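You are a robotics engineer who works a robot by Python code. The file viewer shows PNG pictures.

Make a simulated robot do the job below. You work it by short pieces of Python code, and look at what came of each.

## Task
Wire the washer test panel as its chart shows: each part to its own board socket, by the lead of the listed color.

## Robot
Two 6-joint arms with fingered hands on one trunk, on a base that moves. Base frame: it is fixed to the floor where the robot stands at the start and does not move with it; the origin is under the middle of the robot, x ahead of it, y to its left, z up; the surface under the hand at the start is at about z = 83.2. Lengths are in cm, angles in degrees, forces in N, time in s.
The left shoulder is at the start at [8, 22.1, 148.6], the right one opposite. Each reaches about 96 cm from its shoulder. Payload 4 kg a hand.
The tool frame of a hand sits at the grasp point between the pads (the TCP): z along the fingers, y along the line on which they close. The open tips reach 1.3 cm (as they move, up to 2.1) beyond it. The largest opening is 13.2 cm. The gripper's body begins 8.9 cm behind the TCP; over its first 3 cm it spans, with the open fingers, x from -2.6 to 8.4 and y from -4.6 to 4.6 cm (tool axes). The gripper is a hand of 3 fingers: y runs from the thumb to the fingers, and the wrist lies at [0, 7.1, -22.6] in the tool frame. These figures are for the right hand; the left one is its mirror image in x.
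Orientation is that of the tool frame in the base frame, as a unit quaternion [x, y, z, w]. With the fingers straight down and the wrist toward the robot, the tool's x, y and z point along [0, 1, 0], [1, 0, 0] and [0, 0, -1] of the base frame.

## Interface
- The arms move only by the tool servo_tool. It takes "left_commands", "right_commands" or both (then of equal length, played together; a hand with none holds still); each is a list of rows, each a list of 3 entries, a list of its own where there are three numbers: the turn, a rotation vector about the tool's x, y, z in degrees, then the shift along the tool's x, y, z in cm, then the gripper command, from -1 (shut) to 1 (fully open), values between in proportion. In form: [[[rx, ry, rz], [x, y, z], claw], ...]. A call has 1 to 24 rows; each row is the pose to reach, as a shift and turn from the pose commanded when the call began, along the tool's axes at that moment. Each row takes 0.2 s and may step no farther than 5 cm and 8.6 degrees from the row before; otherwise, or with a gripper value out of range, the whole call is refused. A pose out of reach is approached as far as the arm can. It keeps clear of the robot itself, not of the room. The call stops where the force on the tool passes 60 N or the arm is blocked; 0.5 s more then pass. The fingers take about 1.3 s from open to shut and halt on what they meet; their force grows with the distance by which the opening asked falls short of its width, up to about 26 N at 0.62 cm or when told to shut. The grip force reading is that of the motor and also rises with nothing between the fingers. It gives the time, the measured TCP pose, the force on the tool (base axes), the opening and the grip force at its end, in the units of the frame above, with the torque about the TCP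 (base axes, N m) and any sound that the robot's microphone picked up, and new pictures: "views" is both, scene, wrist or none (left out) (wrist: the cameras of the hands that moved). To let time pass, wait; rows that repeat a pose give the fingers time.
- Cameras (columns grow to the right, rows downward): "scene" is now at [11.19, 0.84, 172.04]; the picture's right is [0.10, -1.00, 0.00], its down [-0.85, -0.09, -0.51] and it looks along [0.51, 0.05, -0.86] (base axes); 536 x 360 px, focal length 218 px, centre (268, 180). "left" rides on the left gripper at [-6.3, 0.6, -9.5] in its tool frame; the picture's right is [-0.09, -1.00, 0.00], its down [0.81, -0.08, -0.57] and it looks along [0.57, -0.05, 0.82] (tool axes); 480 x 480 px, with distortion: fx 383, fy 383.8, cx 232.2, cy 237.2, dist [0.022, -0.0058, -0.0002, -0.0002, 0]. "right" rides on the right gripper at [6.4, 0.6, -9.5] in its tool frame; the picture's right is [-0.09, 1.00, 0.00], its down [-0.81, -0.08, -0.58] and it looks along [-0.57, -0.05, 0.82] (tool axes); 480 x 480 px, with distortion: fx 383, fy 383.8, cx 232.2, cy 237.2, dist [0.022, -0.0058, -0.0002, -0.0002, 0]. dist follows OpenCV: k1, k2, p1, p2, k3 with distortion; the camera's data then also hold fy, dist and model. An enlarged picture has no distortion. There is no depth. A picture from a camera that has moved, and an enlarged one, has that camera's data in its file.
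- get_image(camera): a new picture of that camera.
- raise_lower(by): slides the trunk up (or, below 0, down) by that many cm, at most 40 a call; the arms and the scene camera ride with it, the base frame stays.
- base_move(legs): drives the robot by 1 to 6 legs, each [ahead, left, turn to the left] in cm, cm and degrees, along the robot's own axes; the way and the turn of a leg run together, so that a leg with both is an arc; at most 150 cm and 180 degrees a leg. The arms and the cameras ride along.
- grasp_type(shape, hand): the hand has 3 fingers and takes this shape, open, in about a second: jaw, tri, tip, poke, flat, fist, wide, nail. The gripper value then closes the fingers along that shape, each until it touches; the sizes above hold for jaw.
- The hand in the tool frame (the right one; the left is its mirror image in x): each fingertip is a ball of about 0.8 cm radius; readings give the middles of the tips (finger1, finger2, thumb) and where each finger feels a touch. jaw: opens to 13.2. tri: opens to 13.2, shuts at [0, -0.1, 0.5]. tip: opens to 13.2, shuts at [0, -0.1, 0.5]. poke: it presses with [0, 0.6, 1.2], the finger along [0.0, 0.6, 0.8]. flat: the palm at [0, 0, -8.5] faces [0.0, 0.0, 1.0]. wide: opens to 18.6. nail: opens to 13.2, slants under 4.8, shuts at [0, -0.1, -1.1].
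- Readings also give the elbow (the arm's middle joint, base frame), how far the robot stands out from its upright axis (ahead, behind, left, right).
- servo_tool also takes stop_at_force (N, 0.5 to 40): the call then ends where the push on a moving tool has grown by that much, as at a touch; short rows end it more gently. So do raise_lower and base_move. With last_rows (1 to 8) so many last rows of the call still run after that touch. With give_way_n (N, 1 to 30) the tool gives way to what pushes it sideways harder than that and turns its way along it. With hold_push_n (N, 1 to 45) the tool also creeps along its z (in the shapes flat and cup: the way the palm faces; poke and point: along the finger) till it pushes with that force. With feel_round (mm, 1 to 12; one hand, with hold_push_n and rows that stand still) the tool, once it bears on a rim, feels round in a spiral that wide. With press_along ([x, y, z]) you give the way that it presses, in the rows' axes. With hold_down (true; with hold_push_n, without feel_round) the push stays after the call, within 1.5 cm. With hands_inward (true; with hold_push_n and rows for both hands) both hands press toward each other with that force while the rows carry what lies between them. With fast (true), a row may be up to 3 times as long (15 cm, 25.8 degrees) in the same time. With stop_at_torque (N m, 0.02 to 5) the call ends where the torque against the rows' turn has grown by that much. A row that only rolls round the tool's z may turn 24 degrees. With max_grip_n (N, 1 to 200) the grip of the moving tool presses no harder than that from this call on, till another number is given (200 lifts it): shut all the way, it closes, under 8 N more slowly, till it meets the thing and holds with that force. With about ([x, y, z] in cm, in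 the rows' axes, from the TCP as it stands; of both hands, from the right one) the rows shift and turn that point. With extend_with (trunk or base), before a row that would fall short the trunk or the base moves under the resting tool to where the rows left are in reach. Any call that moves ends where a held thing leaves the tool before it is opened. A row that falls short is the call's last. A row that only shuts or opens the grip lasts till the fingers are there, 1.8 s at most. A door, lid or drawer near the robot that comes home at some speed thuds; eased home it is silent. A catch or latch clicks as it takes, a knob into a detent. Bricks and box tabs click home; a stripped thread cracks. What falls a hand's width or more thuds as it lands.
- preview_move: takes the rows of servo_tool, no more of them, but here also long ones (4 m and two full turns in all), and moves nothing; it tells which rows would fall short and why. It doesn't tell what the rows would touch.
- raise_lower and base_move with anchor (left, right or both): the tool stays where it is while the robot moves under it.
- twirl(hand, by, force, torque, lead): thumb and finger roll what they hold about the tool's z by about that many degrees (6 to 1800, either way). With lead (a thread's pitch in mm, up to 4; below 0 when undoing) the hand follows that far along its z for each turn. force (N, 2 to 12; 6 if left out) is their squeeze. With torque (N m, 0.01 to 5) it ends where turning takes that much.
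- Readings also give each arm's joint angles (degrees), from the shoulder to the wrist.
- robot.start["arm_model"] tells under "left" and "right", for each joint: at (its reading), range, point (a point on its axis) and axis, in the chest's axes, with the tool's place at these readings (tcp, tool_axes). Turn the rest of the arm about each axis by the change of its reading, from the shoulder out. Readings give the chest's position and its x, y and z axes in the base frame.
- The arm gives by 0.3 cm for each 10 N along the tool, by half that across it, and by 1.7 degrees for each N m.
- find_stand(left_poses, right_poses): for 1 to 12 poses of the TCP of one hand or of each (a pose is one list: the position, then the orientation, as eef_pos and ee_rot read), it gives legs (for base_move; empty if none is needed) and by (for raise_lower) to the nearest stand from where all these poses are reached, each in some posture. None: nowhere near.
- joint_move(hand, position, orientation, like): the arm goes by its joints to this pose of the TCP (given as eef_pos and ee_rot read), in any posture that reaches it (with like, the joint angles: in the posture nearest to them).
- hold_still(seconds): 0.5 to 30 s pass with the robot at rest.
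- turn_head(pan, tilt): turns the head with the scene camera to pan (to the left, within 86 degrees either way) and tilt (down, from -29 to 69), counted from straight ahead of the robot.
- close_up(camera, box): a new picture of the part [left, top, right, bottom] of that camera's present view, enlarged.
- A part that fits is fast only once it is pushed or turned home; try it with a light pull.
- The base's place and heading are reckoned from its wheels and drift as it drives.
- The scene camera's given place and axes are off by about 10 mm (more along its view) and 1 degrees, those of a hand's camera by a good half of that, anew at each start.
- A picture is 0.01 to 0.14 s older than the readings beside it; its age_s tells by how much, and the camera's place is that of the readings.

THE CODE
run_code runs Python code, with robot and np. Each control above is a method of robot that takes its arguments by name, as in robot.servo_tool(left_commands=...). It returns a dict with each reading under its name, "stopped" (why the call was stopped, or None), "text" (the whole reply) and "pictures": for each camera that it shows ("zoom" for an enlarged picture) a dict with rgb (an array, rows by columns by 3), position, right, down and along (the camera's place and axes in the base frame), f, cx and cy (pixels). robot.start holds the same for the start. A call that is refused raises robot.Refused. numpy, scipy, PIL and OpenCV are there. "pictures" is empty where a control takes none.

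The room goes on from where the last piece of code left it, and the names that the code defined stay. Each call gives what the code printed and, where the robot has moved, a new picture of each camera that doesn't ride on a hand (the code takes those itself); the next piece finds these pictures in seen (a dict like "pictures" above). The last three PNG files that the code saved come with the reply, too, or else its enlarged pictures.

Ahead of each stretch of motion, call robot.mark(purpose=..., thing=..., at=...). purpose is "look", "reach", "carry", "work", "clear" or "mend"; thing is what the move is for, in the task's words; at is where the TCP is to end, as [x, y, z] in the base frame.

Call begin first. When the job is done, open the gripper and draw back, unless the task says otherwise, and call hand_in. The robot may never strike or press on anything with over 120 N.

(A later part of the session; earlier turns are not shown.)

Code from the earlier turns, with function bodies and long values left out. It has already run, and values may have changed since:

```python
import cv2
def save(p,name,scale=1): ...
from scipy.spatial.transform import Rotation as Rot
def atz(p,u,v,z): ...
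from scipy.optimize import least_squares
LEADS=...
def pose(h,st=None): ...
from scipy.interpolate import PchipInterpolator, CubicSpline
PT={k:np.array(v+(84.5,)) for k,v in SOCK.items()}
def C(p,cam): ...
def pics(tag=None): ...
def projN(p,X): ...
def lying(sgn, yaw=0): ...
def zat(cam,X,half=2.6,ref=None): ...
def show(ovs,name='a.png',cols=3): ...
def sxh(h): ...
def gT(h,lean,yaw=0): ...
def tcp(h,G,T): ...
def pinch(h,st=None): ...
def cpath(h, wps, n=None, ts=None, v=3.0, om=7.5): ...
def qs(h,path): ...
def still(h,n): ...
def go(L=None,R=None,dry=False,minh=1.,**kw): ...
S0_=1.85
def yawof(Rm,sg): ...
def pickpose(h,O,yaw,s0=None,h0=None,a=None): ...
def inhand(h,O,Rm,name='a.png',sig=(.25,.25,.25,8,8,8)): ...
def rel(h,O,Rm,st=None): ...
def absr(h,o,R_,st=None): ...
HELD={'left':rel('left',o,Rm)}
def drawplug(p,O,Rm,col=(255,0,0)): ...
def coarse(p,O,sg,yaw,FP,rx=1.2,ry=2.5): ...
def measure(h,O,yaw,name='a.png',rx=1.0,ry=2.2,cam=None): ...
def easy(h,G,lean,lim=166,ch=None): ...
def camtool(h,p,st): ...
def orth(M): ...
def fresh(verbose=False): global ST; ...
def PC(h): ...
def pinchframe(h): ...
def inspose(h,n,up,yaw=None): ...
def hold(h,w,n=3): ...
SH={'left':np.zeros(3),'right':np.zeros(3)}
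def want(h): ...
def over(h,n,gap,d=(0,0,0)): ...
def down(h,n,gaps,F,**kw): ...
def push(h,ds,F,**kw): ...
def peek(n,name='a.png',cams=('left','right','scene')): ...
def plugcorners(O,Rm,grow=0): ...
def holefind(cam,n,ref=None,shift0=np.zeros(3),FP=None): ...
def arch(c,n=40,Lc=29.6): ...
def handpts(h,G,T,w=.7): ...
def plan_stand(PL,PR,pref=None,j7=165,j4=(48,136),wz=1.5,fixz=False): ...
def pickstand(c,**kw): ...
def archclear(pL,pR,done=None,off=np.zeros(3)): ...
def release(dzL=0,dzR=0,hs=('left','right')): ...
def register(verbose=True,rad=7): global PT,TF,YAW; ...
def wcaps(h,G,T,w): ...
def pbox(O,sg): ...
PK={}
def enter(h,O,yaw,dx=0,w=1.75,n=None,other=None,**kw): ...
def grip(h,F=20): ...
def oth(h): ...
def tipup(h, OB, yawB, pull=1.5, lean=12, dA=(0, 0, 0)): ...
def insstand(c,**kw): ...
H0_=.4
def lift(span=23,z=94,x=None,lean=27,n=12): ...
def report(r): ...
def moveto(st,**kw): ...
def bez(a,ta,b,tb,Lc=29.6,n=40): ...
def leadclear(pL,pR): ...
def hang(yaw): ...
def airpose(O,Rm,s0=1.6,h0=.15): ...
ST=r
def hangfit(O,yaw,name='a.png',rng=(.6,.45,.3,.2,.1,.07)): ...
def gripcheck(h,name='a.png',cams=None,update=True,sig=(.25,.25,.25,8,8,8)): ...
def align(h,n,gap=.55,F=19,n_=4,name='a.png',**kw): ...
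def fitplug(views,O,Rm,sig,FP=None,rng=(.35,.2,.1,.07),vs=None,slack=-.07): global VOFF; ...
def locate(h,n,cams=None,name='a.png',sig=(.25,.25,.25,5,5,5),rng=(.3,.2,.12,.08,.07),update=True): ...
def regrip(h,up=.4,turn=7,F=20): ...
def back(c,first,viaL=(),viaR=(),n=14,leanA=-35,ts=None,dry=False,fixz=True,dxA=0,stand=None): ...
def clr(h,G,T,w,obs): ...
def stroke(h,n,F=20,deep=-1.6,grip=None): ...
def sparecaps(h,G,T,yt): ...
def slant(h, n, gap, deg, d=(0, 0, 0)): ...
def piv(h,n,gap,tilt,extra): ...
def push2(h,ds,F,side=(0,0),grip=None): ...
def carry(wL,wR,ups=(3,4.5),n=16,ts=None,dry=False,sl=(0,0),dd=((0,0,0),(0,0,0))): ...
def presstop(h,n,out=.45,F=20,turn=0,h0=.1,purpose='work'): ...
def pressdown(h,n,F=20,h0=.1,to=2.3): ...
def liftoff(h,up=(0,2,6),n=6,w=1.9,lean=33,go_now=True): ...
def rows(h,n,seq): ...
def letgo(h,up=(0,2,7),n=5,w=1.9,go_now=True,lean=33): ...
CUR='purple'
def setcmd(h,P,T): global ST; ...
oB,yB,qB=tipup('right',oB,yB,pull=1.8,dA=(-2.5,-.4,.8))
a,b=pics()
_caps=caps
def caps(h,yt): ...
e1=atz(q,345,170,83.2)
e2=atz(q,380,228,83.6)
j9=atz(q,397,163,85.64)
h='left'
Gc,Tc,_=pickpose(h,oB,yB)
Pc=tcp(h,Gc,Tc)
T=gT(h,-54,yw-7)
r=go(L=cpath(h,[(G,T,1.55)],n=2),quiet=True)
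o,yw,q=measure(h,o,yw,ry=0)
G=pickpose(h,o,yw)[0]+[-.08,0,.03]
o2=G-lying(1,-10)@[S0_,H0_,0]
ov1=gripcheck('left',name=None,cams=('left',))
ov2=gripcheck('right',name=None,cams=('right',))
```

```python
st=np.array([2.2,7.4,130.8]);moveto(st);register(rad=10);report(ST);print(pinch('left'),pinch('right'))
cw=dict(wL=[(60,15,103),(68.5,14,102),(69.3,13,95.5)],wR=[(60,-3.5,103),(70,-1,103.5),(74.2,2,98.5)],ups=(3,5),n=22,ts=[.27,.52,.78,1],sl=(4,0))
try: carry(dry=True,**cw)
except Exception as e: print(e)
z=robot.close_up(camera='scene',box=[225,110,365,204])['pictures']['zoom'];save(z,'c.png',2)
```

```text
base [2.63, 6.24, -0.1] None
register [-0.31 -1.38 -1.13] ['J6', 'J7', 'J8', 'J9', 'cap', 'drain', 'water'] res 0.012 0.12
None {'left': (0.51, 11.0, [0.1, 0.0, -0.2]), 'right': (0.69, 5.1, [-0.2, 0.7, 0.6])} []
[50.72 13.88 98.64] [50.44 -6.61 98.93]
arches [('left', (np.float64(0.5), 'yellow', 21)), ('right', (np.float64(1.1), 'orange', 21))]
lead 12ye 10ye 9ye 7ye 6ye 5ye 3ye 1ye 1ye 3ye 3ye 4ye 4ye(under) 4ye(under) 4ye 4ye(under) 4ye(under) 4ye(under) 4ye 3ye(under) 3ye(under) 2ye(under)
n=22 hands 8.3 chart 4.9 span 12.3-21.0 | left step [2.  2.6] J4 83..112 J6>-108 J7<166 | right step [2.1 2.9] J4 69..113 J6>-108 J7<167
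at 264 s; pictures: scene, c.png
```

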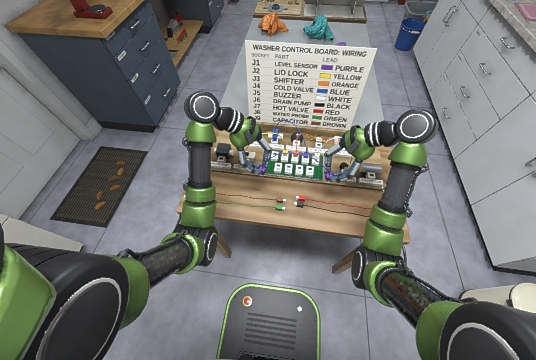

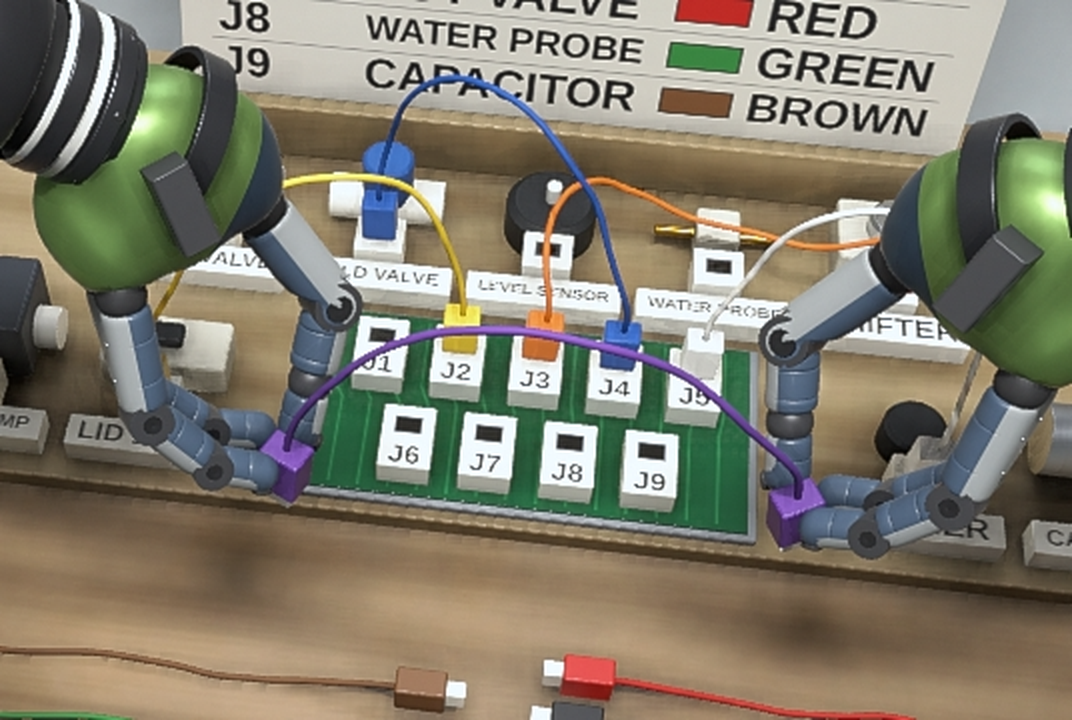

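```python
cw['wL']=[(60,15,103.8),(68.5,14,102.3),(69.3,13,95.5)]
carry(**cw)
gripcheck('left',name=None,cams=('left',));gripcheck('right',name=None,cams=('right',))
o,R_,q=locate('left','J1')
a,b=pics(); show([np.asarray(a['rgb']).astype('uint8'),np.asarray(b['rgb']).astype('uint8')],'c.png')
```

```text
arches [('left', (np.float64(0.5), 'yellow', 21)), ('right', (np.float64(1.1), 'orange', 21))]
lead 12ye 10ye 9ye 8ye 6ye 5ye 3ye 2ye 2ye 3ye 3ye 4ye 4ye(under) 4ye(under) 4ye 4ye(under) 4ye(under) 4ye(under) 4ye 3ye(under) 3ye(under) 2ye(under)
n=22 hands 8.3 chart 4.9 span 12.3-21.0 | left step [2.1 2.6] J4 83..112 J6>-108 J7<167 | right step [2.1 2.9] J4 69..113 J6>-108 J7<167 
None {'left': (0.52, 10.4, [0.1, 0.3, -0.8]), 'right': (0.64, 5.2, [0.1, 0.9, 0.2])} []
left [ 0.97 31.  ] turn [ 3.3 -3.2  0.5] tips [[1.26, 1.89, -1.0], [2.03, 0.51, 1.01], [1.79, 0.22, -1.55]] a 58.8
right [ 0.84 50.  ] turn [-0.5  0.6  0.6] tips [[0.88, 1.94, 0.08], [2.02, 0.4, -1.35], [1.85, 0.29, 1.33]] a 54.8
left:J1 [-0.36 -0.18  0.06] 0.92 right:J7 [-0.43 -0.12  0.14] 0.81 scene:J1 [-0.03  0.01 -0.02] 0.87
left J1 tip - hole [-0.39 -0.12  2.32] tilt [-0.4  2.2  3.8] vs expected [-0.19  0.21  0.09] [  0.74 100.  ] voff [-0. -0. -0. -0.]
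at 269 s; pictures: scene, a.png, c.png
```

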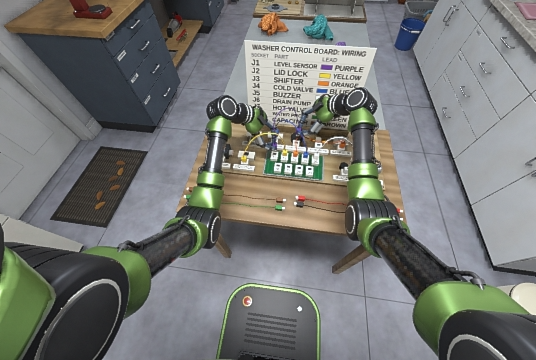

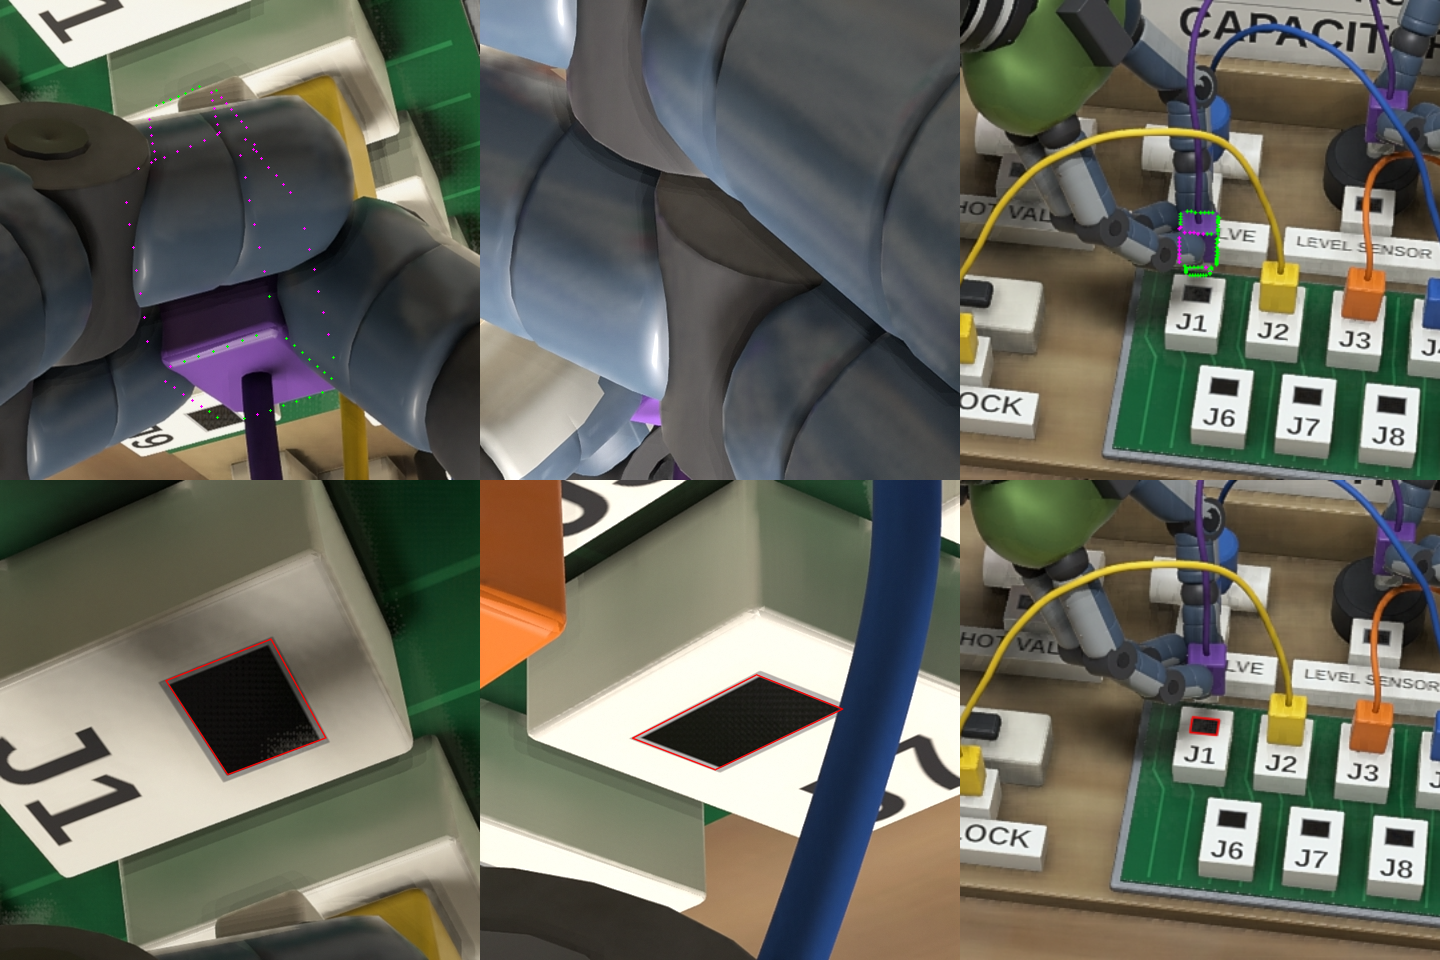

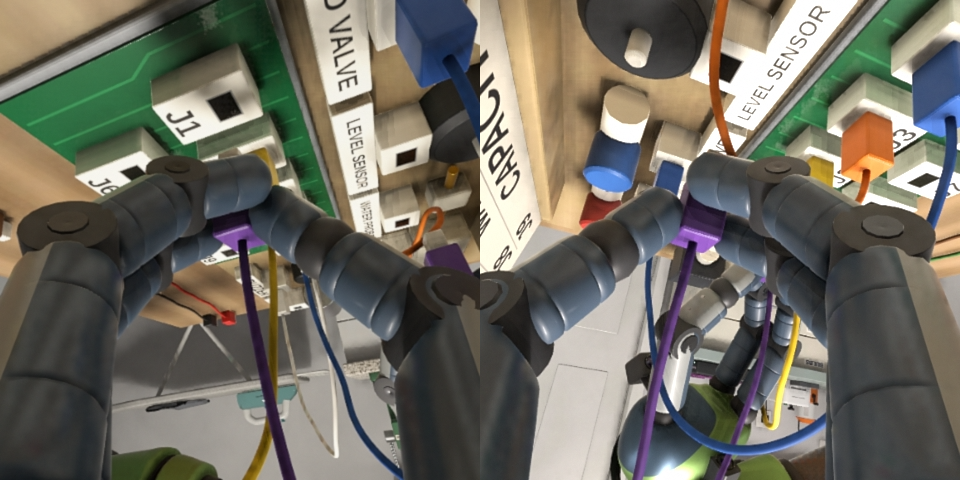

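```python
def recentre(h):
    # put the held plug midway between the two pinching tips
    o,R_=HELD[h];t=np.array(ST[h+'_fingertips']);m=(t[1]+t[2])/2-o;HELD[h]=(o+R_[:,2]*(m@R_[:,2]),R_)
recentre('left');o,R_,q=locate('left','J1',rng=(.15,.1,.08,.07))
from scipy.interpolate import BSpline
from scipy.ndimage import distance_transform_edt,map_coordinates
HSV={'orange':((5,140,70),(17,255,255)),'yellow':((20,140,70),(32,255,255)),'blue':((105,150,40),(122,255,255)),'purple':((128,90,40),(150,255,255)),'red':((172,130,60),(184,255,255)),'green':((50,110,50),(78,255,255))}
def cordfit(c,init=None,name='b.png',box=None):
    ref=robot.get_image(camera='scene')['pictures']['scene'];a_,b_=[PT[k]+[0,0,2.4] for k in LEADS[c]]
    V=[zat('scene',(a_+b_)/2+[0,0,4],half=15,ref=ref)]
    for cam in('left','right'):
        z=dict(C(robot.get_image(camera=cam)['pictures'][cam],cam));z['position']=z['position']+SH[cam];V.append(z)
    D=[]
    for z in V:
        hs=cv2.cvtColor(np.asarray(z['rgb']).astype('uint8'),cv2.COLOR_RGB2HSV);lo,hi=HSV[c];H_=hs[...,0].astype(int)
        if hi[0]>180: H_=np.where(H_<20,H_+180,H_)
        m=(H_>=lo[0])&(H_<=hi[0])&(hs[...,1]>=lo[1])&(hs[...,2]>=lo[2]);D.append(distance_transform_edt(~m))
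    K=9;kn=np.r_[[0]*3,np.linspace(0,1,K-2),[1]*3];t=np.linspace(0,1,60);Bm=BSpline.design_matrix(t,kn,3).toarray()
    X0=arch(c,60) if init is None else init;x0=np.linalg.lstsq(Bm,X0,rcond=None)[0]
    def cur(x): return Bm@np.vstack([a_,x.reshape(-1,3),b_])
    def f(x,s):
        X=cur(x);r_=[]
        for z,d in zip(V,D):
            dep=(X-z['position'])@z['along'];uv=projN(z,X);H,W=d.shape;ins=(dep>1)&(uv[:,0]>0)&(uv[:,1]>0)&(uv[:,0]<W-1)&(uv[:,1]<H-1)
            e=np.where(ins,map_coordinates(d,[np.clip(uv[:,1],0,H-1),np.clip(uv[:,0],0,W-1)],order=1)*np.abs(dep)/z['f'],0);r_.append(np.sqrt(np.log1p((e/s)**2)))
        dl=np.linalg.norm(np.diff(X,axis=0),axis=1)
        return np.r_[np.concatenate(r_),(dl-dl.mean())*3,np.diff(X,2,axis=0).ravel()*3,(X[1]-X[0])[:2]*10,(X[-1]-X[-2])[:2]*10]
    x=x0[1:-1].ravel()
    for s in(2,1,.5,.25): x=least_squares(f,x,args=(s,),diff_step=None,max_nfev=40).x
    X=cur(x);ov=[]
    for z in V:
        im=np.asarray(z['rgb']).astype('uint8').copy()
        for p_,u in zip(X,projN(z,X)):
            if (p_-z['position'])@z['along']>1 and np.abs(u).max()<2000: cv2.circle(im,(int(u[0]),int(u[1])),2,(0,255,255),-1)
        ov.append(im)
    show(ov,name);print(c,'len',np.linalg.norm(np.diff(X,axis=0),axis=1).sum().round(1));return X
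ini=np.array([PT['J3']+[0,0,2.4],PT['J3']+[.7,0,6],[70.5,2.5,93],[73,-1,91.5],[74,-6,89.5],[74,-11,90],PT['shifter']+[0,0,4],PT['shifter']+[0,0,2.4]])
s_=np.r_[0,np.cumsum(np.linalg.norm(np.diff(ini,axis=0),axis=1))];ini=PchipInterpolator(s_/s_[-1],ini)(np.linspace(0,1,60))
XO=cordfit('orange',ini);print(XO[::4].round(1),PT['level'],pinch('right')+SH['right'])
```

```text
left:J1 [-0.35 -0.18  0.06] 0.92 right:J7 [-0.43 -0.12  0.14] 0.81 scene:J1 [-0.03  0.01 -0.02] 0.87
left J1 tip - hole [-0.05 -0.11  2.29] tilt [-0.  -1.8  5.3] vs expected [-0.07 -0.   -0.02] [  0.72 100.  ] voff [ 0.02  0.01 -0.02  0.01]
orange len 28.5
[[ 66.8   3.3  88. ]
 [ 68.1   3.3  89.6]
 [ 71.1   3.3  89.7]
 [ 73.3   2.7  89.3]
 [ 74.2   1.5  88.9]
 [ 74.6   0.1  88.2]
 [ 75.   -1.2  87.3]
 [ 75.2  -2.6  86.4]
 [ 74.9  -4.   86.1]
 [ 74.4  -5.6  86.3]
 [ 74.2  -7.3  86.4]
 [ 74.6  -8.9  86.1]
 [ 74.8 -10.8  85.7]
 [ 74.4 -12.7  85.5]
 [ 73.6 -14.3  86.2]] [73.67  3.21 85.64] [73.6   2.57 92.82]
at 269 s; pictures: a.png, b.png
```

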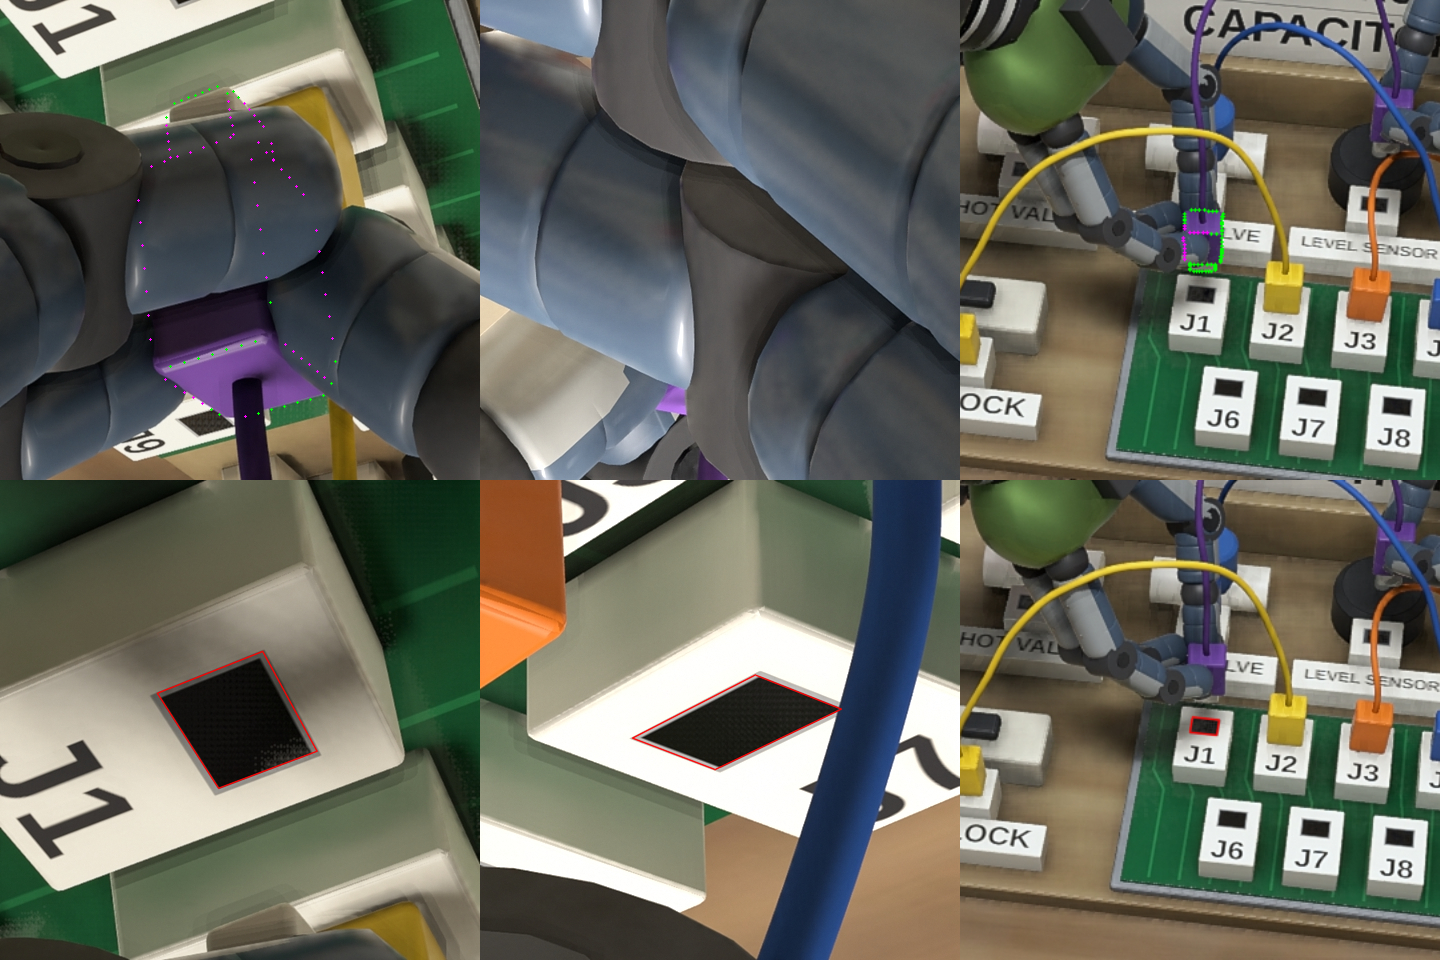

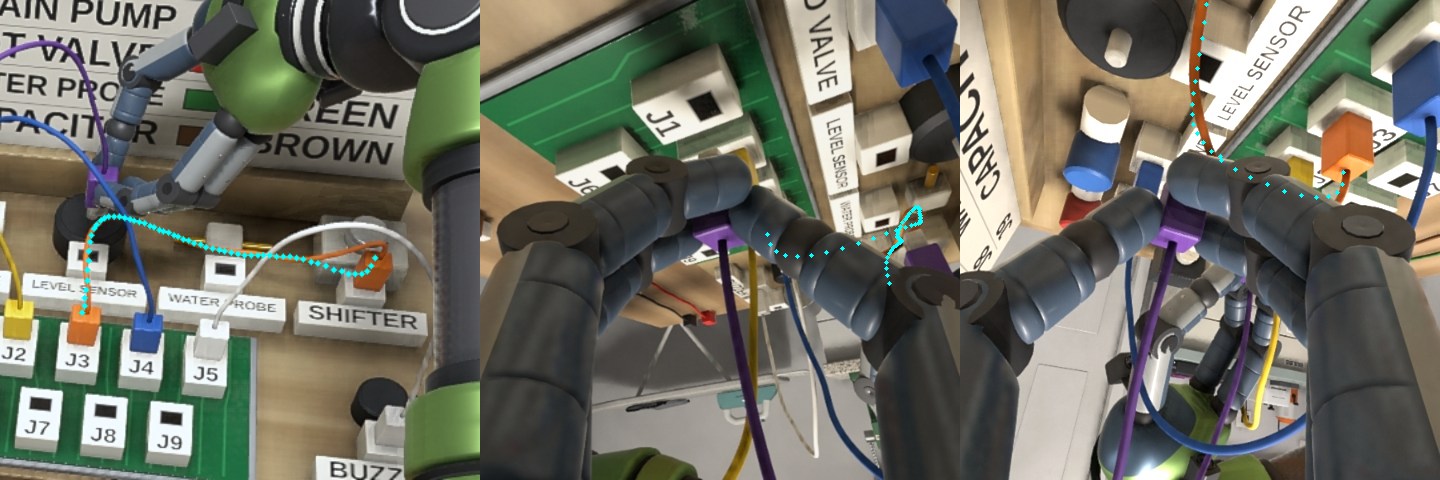

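```python
BOOST=[1.,1.]
_zat=zat
def zat(cam,X,half=2.6,ref=None):
    z=_zat(cam,X,half,ref)
    if BOOST==[1.,1.]: return z
    z=dict(z);im=cv2.GaussianBlur(np.asarray(z['rgb']).astype(np.float32),(0,0),.8)/255;im=im**BOOST[0];m=im.mean(2,keepdims=True)
    z['rgb']=(np.clip(m+(im-m)*BOOST[1],0,1)*255).astype('uint8');return z
BOOST[:]=[.7,2.5]
o,R_=HELD['left'];recentre('left')
ov=gripcheck('left',name='b.png',cams=('left',),sig=(.15,.15,.15,6,6,6))
o,R_,q=locate('left','J1',rng=(.2,.12,.08,.07))
```

```text
left [ 0.91 34.  ] turn [-1.1 -2.3  0.7] tips [[1.2, 1.82, -0.95], [2.07, 0.37, 0.97], [1.7, 0.17, -1.59]] a 58.1
left:J1 [-0.35 -0.18  0.06] 0.91 right:J7 [-0.43 -0.12  0.14] 0.81 scene:J1 [-0.04 -0.   -0.03] 0.86
left J1 tip - hole [-0.04 -0.1   2.3 ] tilt [-0.1 -3.4  4.4] vs expected [0.01 0.12 0.06] [  0.76 105.  ] voff [ 0.01  0.   -0.01  0.  ]
at 269 s; pictures: b.png, a.png
```

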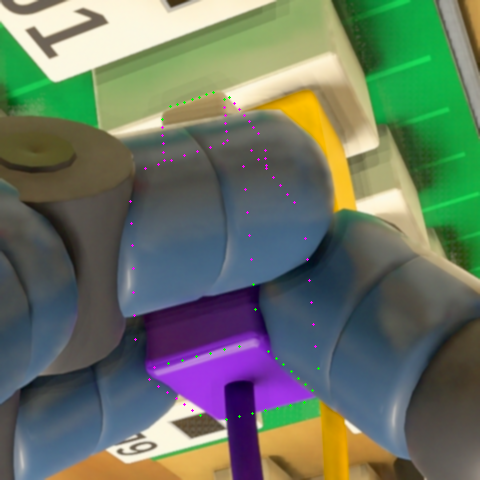

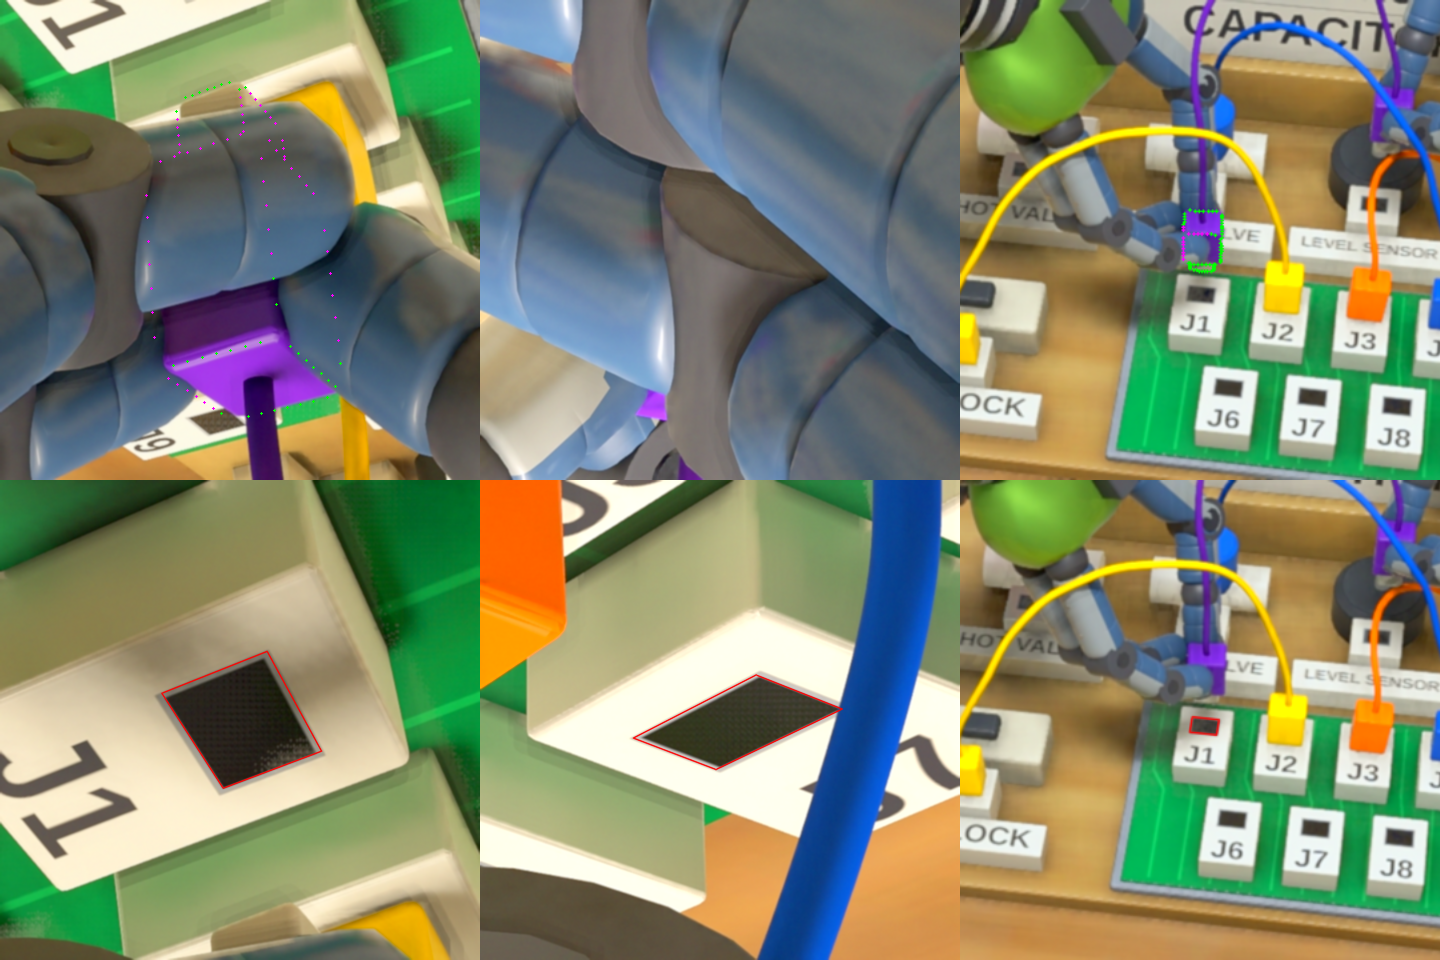

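```python
def nominal(h,a=58,s=1.9,hh=.35):
    t=np.array(ST[h+'_fingertips']);sg=1 if h=='left' else -1
    R_=gT(h,-sg*a,0).T@lying(sg,0);m=(t[1]+t[2])/2;HELD[h]=(m-R_@[s,hh,0],R_)
_fit=fitplug
SLACK=[-.07]
def fitplug(views,O,Rm,sig,FP=None,rng=(.35,.2,.1,.07),vs=None,slack=None): return _fit(views,O,Rm,sig,FP,rng,vs,SLACK[0] if slack is None else slack)
print(ST['left_fingertips'])
SLACK[0]=-.3;nominal('left',59,1.93,.38)
ov=gripcheck('left',name='b.png',cams=('left',),sig=(.15,.15,.15,5,5,5))
o,R_,q=locate('left','J1',rng=(.15,.1,.08,.07))
```

```text
[[-1.2, 0.29, 0.19], [1.19, 1.13, 0.52], [-0.07, -1.13, 0.47]]
left [ 0.81 42.  ] turn [ 5.5 -2.4  0.6] tips [[1.26, 1.86, -0.93], [2.06, 0.45, 1.04], [1.78, 0.2, -1.52]] a 58.7
left:J1 [-0.35 -0.18  0.06] 0.91 right:J7 [-0.43 -0.12  0.14] 0.81 scene:J1 [-0.04 -0.   -0.03] 0.86
left J1 tip - hole [-0.06 -0.12  2.28] tilt [-0.4 -1.5  4.3] vs expected [0.01 0.16 0.07] [  0.87 121.  ] voff [ 0.02  0.01 -0.03  0.01]
at 269 s; pictures: b.png, a.png
```

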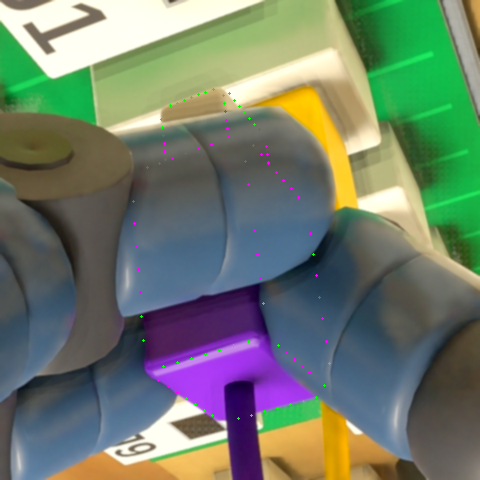

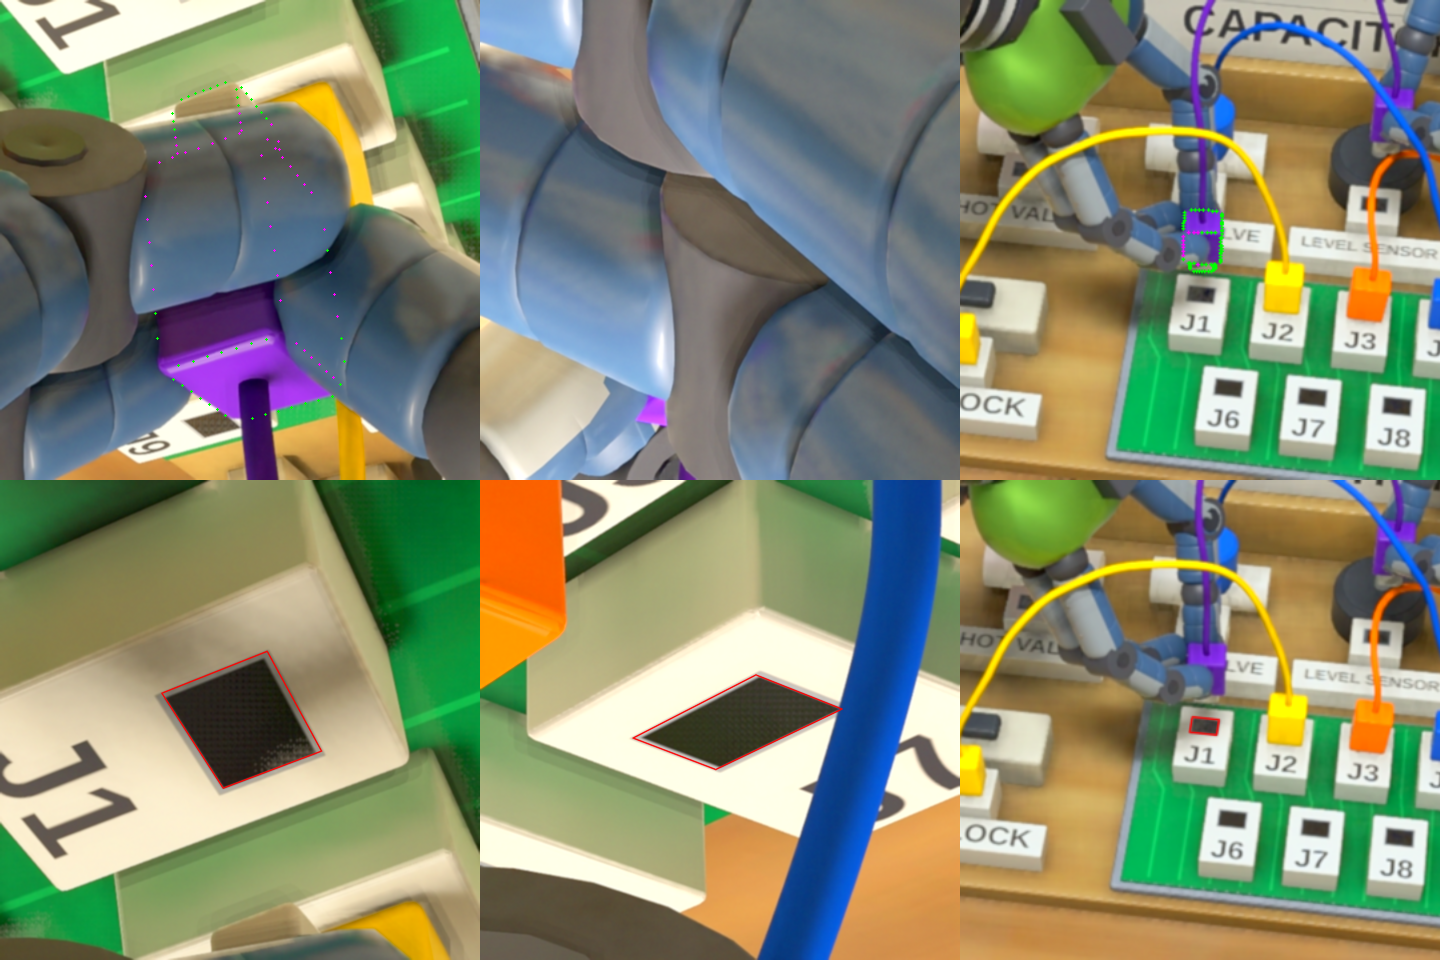

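```python
SLACK[0]=-.2
o,R_,q=align('left','J1',gap=.5,F=17)
print([l for l in ST['text'].split('\n') if l.startswith('left_touch')],ST['left_fingertips'])
```

```text
None {'left': (0.5, 17.0, [1.0, -0.1, 0.5]), 'right': (0.64, 4.9, [-0.2, 0.3, -1.1])} []
left:level [-0.27 -0.13 -0.02] 0.92 right:J7 [-0.43 -0.13  0.14] 0.81 scene:J6 [0.01 0.05 0.01] 0.87
left J1 tip - hole [0.12 0.12 0.42] tilt [ 0.2 -1.5  3.1] vs expected [-0.01  0.13 -0.  ] [  0.91 121.  ] voff [ 0.06  0.03 -0.01  0.  ]
['left_touch: [-, [0.96, 1.09, 0.41], [0.2, -0.3, 0.25]]'] [[-1.22, 0.02, 0.08], [1.23, 1.39, 0.6], [-0.04, -0.78, 0.25]]
at 270 s; pictures: scene, a.png
```

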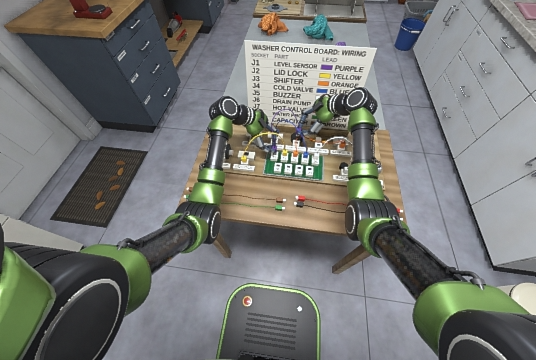

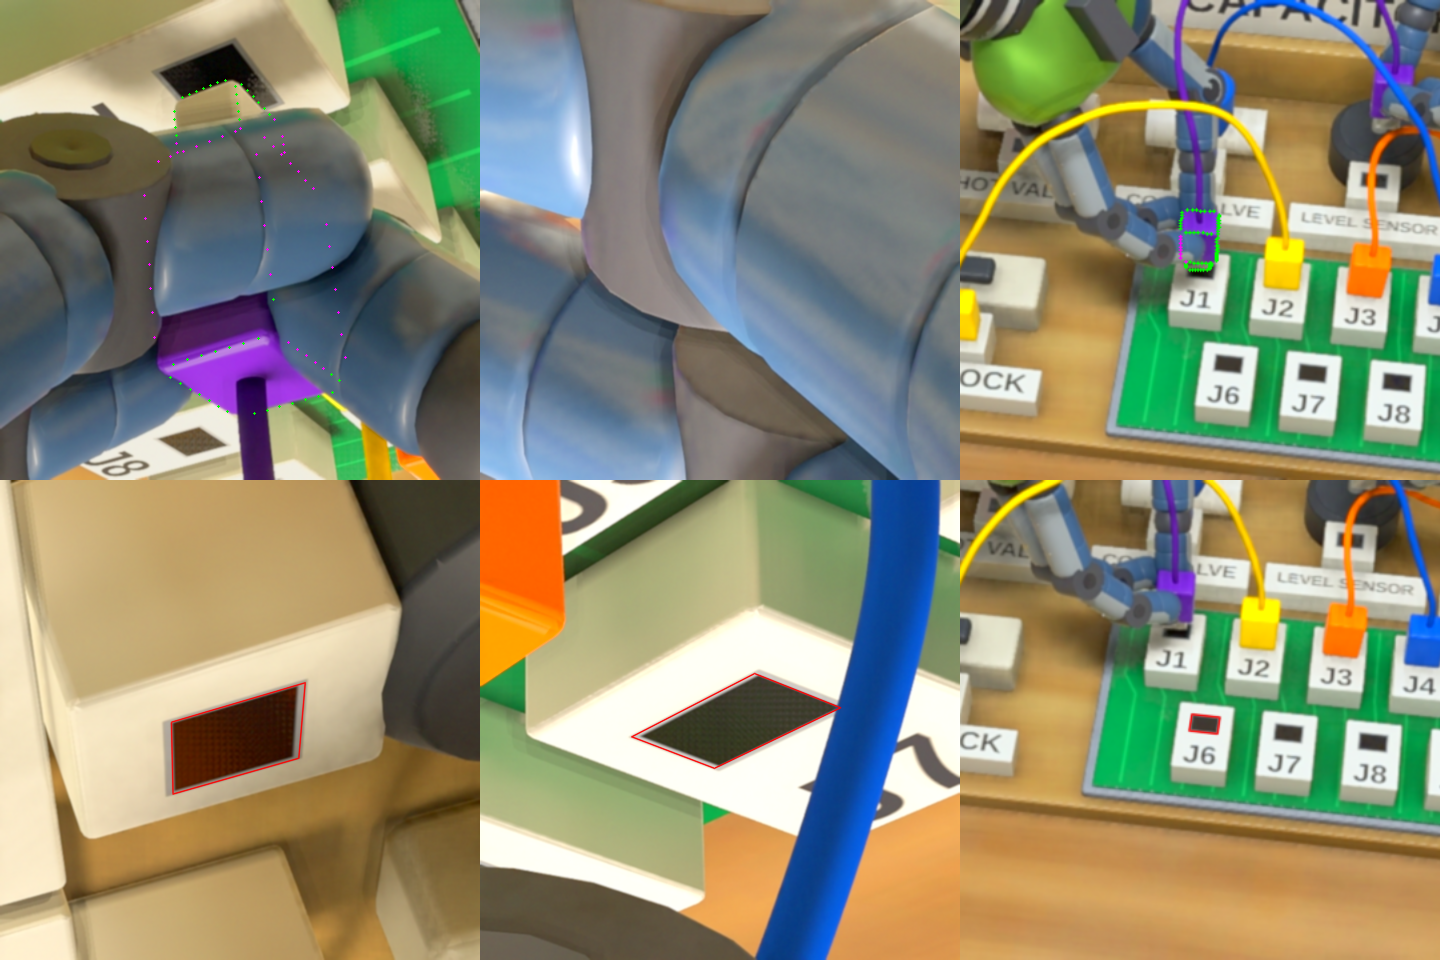

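```python
ok=stroke('left','J1',F=20,deep=-1.95,grip=20);print(ok);peek('J1')
```

```text
n=9 hands 7.7 chart 4.9 span 12.5-13.4 | left step [0.4 3.4] J4 74..77 J6>-78 J7<159 
None {'left': (0.51, 19.7, [1.9, -1.0, 16.6]), 'right': (0.64, 5.3, [-0.2, 0.6, 0.0])} ['heard: snap']
shoulder over socket (by the hand) [ 0.04  0.1  -0.33] ['left_touch: [-, [0.91, 0.86, 0.48], [0.22, -0.41, 0.3]]']
True
at 273 s; pictures: scene, a.png
```

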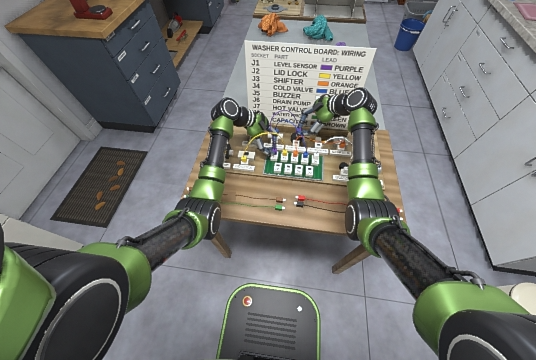

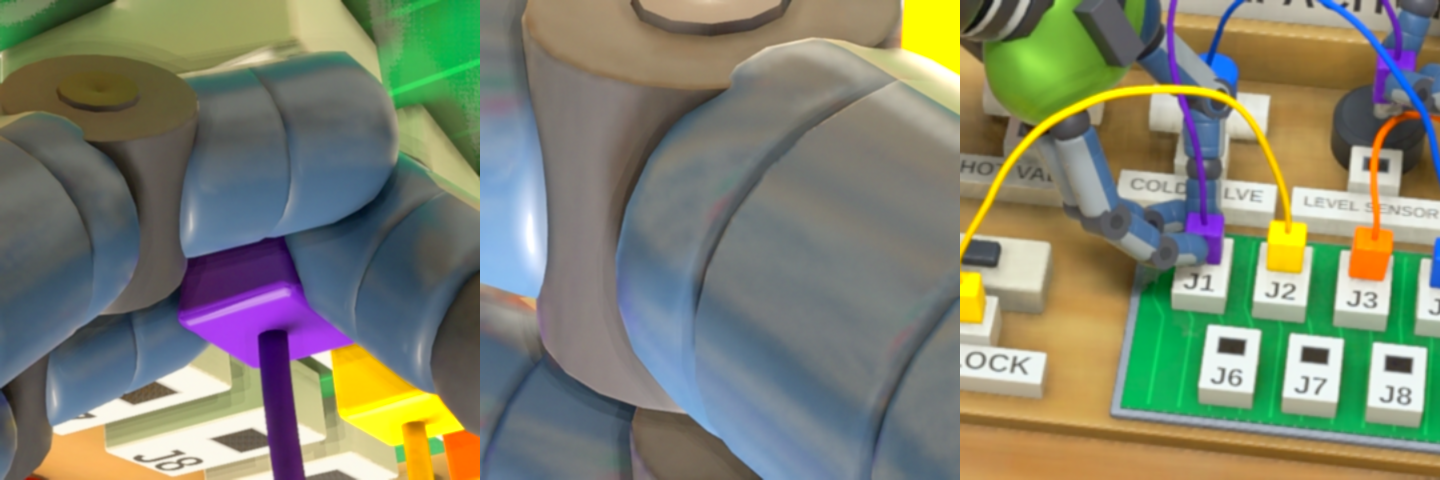

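```python
letgo('left',up=(2,4,6),n=6,lean=33)
o,R_,q=locate('right','level',rng=(.2,.12,.08,.07))
BOOST[:]=[1.,1.];XO=cordfit('orange',XO);print(XO[::4].round(1));BOOST[:]=[.7,2.5]
```

```text
n=10 hands 7.9 chart 5.1 span 12.6-15.0 | left step [1.2 2.1] J4 75..84 J6>-80 J7<166 
None {'left': (1.9, 0.0, [-0.7, -0.5, -0.7]), 'right': (0.64, 4.6, [0.3, -0.3, 0.1])} []
right:level [-0.39 -0.13  0.12] 0.90 left:level [-0.32 -0.14 -0.01] 0.93 scene:level [-0.02  0.05 -0.02] 0.76
right level tip - hole [ 0.02 -0.1   4.32] tilt [ 1.2 -1.5 -0.1] vs expected [-0.05  0.13 -0.06] [  0.81 135.  ] voff [-0.02  0.01  0.    0.03]
orange len 29.5
[[ 66.8   3.3  88. ]
 [ 67.2   3.2  89.6]
 [ 68.7   3.3  90.7]
 [ 70.9   3.2  90.7]
 [ 73.    2.8  89.9]
 [ 74.5   1.8  88.9]
 [ 74.9   0.2  88.3]
 [ 74.7  -1.8  88. ]
 [ 74.5  -3.8  87.5]
 [ 74.6  -5.5  86.9]
 [ 74.9  -7.2  86.2]
 [ 75.3  -8.9  85.6]
 [ 75.4 -10.7  85.2]
 [ 74.8 -12.6  85.3]
 [ 73.8 -14.2  86.4]]
at 275 s; pictures: scene, a.png, b.png
```

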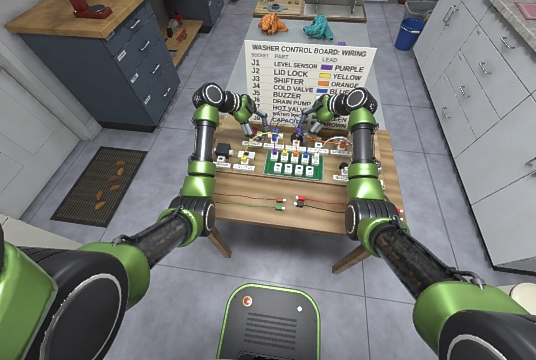

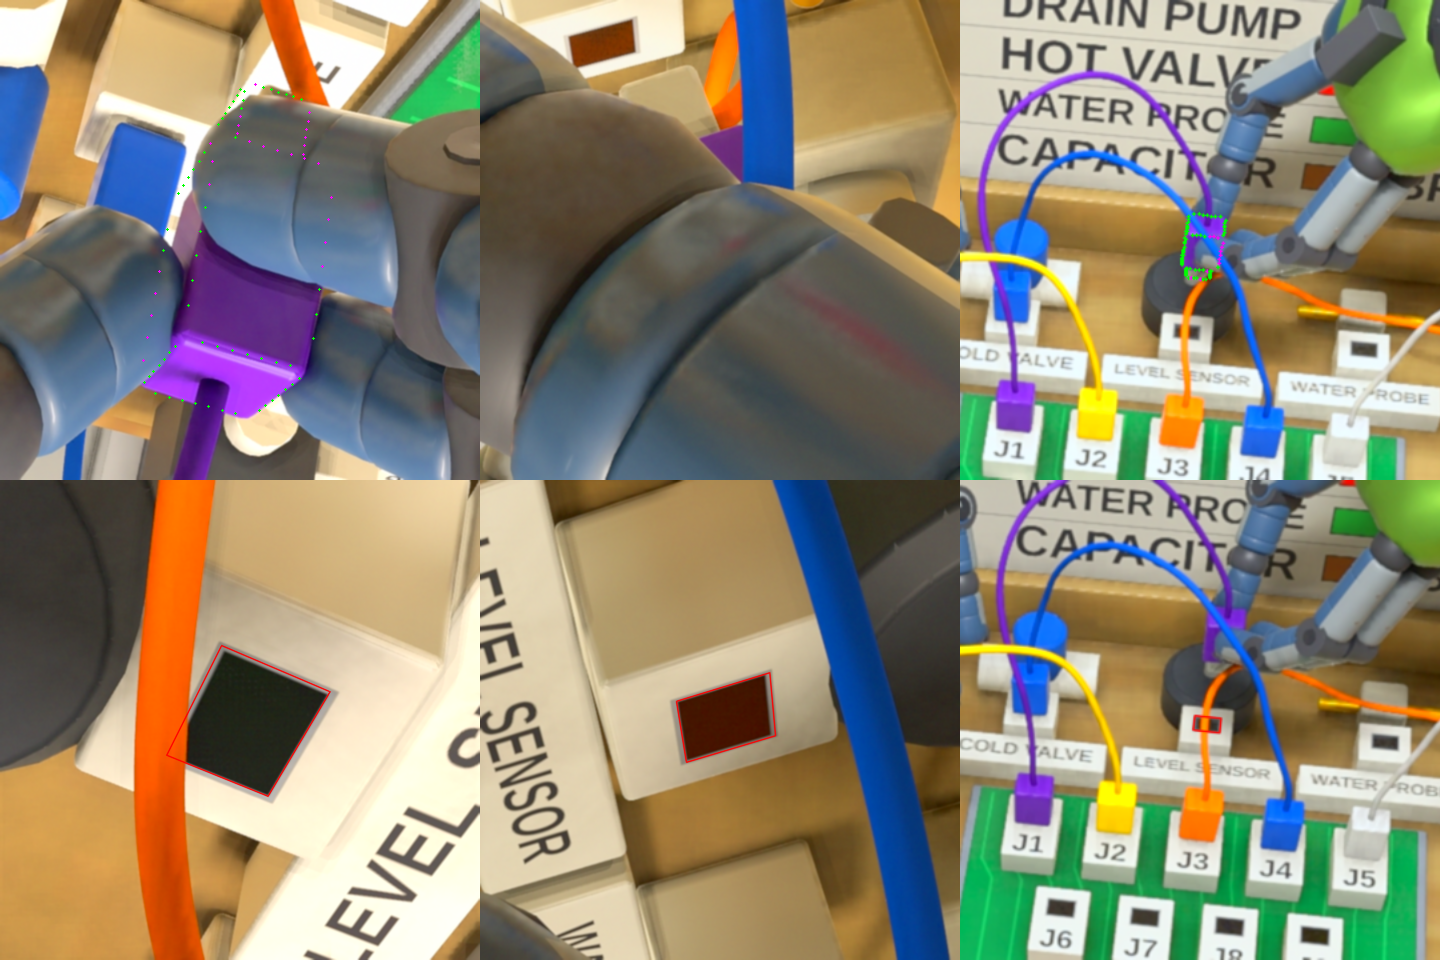

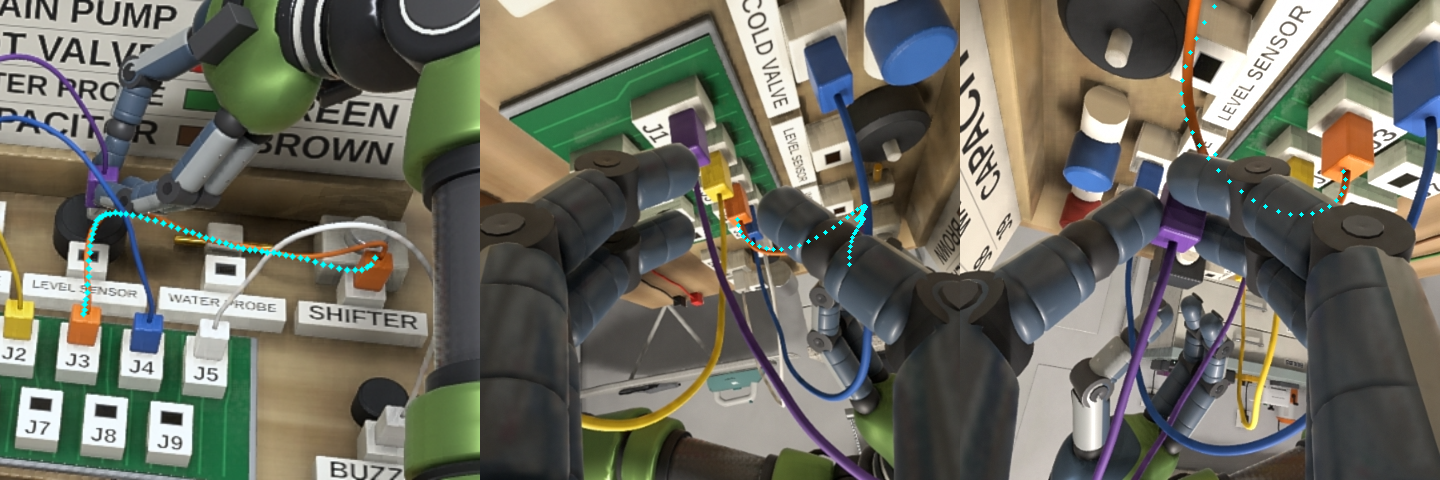

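```python
h='right';n='level'
W_=[over(h,n,4.5,(0,2.2,0)),over(h,n,3.3,(0,4.0,0)),over(h,n,1.3,(0,3.7,0)),over(h,n,.85,(0,1.6,0)),over(h,n,.7)]
robot.mark(purpose='carry',thing='purple plug to LEVEL SENSOR, round the orange cord',at=tcp(h,*W_[-1]).tolist())
p=cpath(h,[(G,T,.2) for G,T in W_],n=12,ts=[.18,.36,.56,.78,1])
r=go(R=p,quiet=True);fresh();report(r);print([l for l in ST['text'].split('\n') if l.startswith('right_touch')])
o,R_,q=locate('right','level',rng=(.2,.12,.08,.07))
a,b=pics(); show([np.asarray(a['rgb']).astype('uint8'),np.asarray(b['rgb']).astype('uint8')],'c.png')
```

```text
n=12 hands 6.7 chart 3.9 span 10.9-15.1 | right step [1.2 1.2] J4 64..69 J6>-68 J7<168 
None {'left': (1.9, 0.1, [-0.2, -0.2, -1.0]), 'right': (0.69, 4.4, [0.3, 0.4, -0.6])} []
['right_touch: [-, [-0.87, 0.81, 0.44], [-0.31, -0.48, 0.41]]']
right:level [-0.34 -0.15  0.08] 0.82 left: no hole scene:water [-0.03 -0.02 -0.02] 0.81
right level tip - hole [-0.07  0.11  0.52] tilt [0.6 3.2 0.5] vs expected [-0.13 -0.1   0.04] [  0.78 219.  ] voff [-0.01  0.01 -0.02  0.01 -0.    0.01]
at 278 s; pictures: scene, a.png, c.png
```

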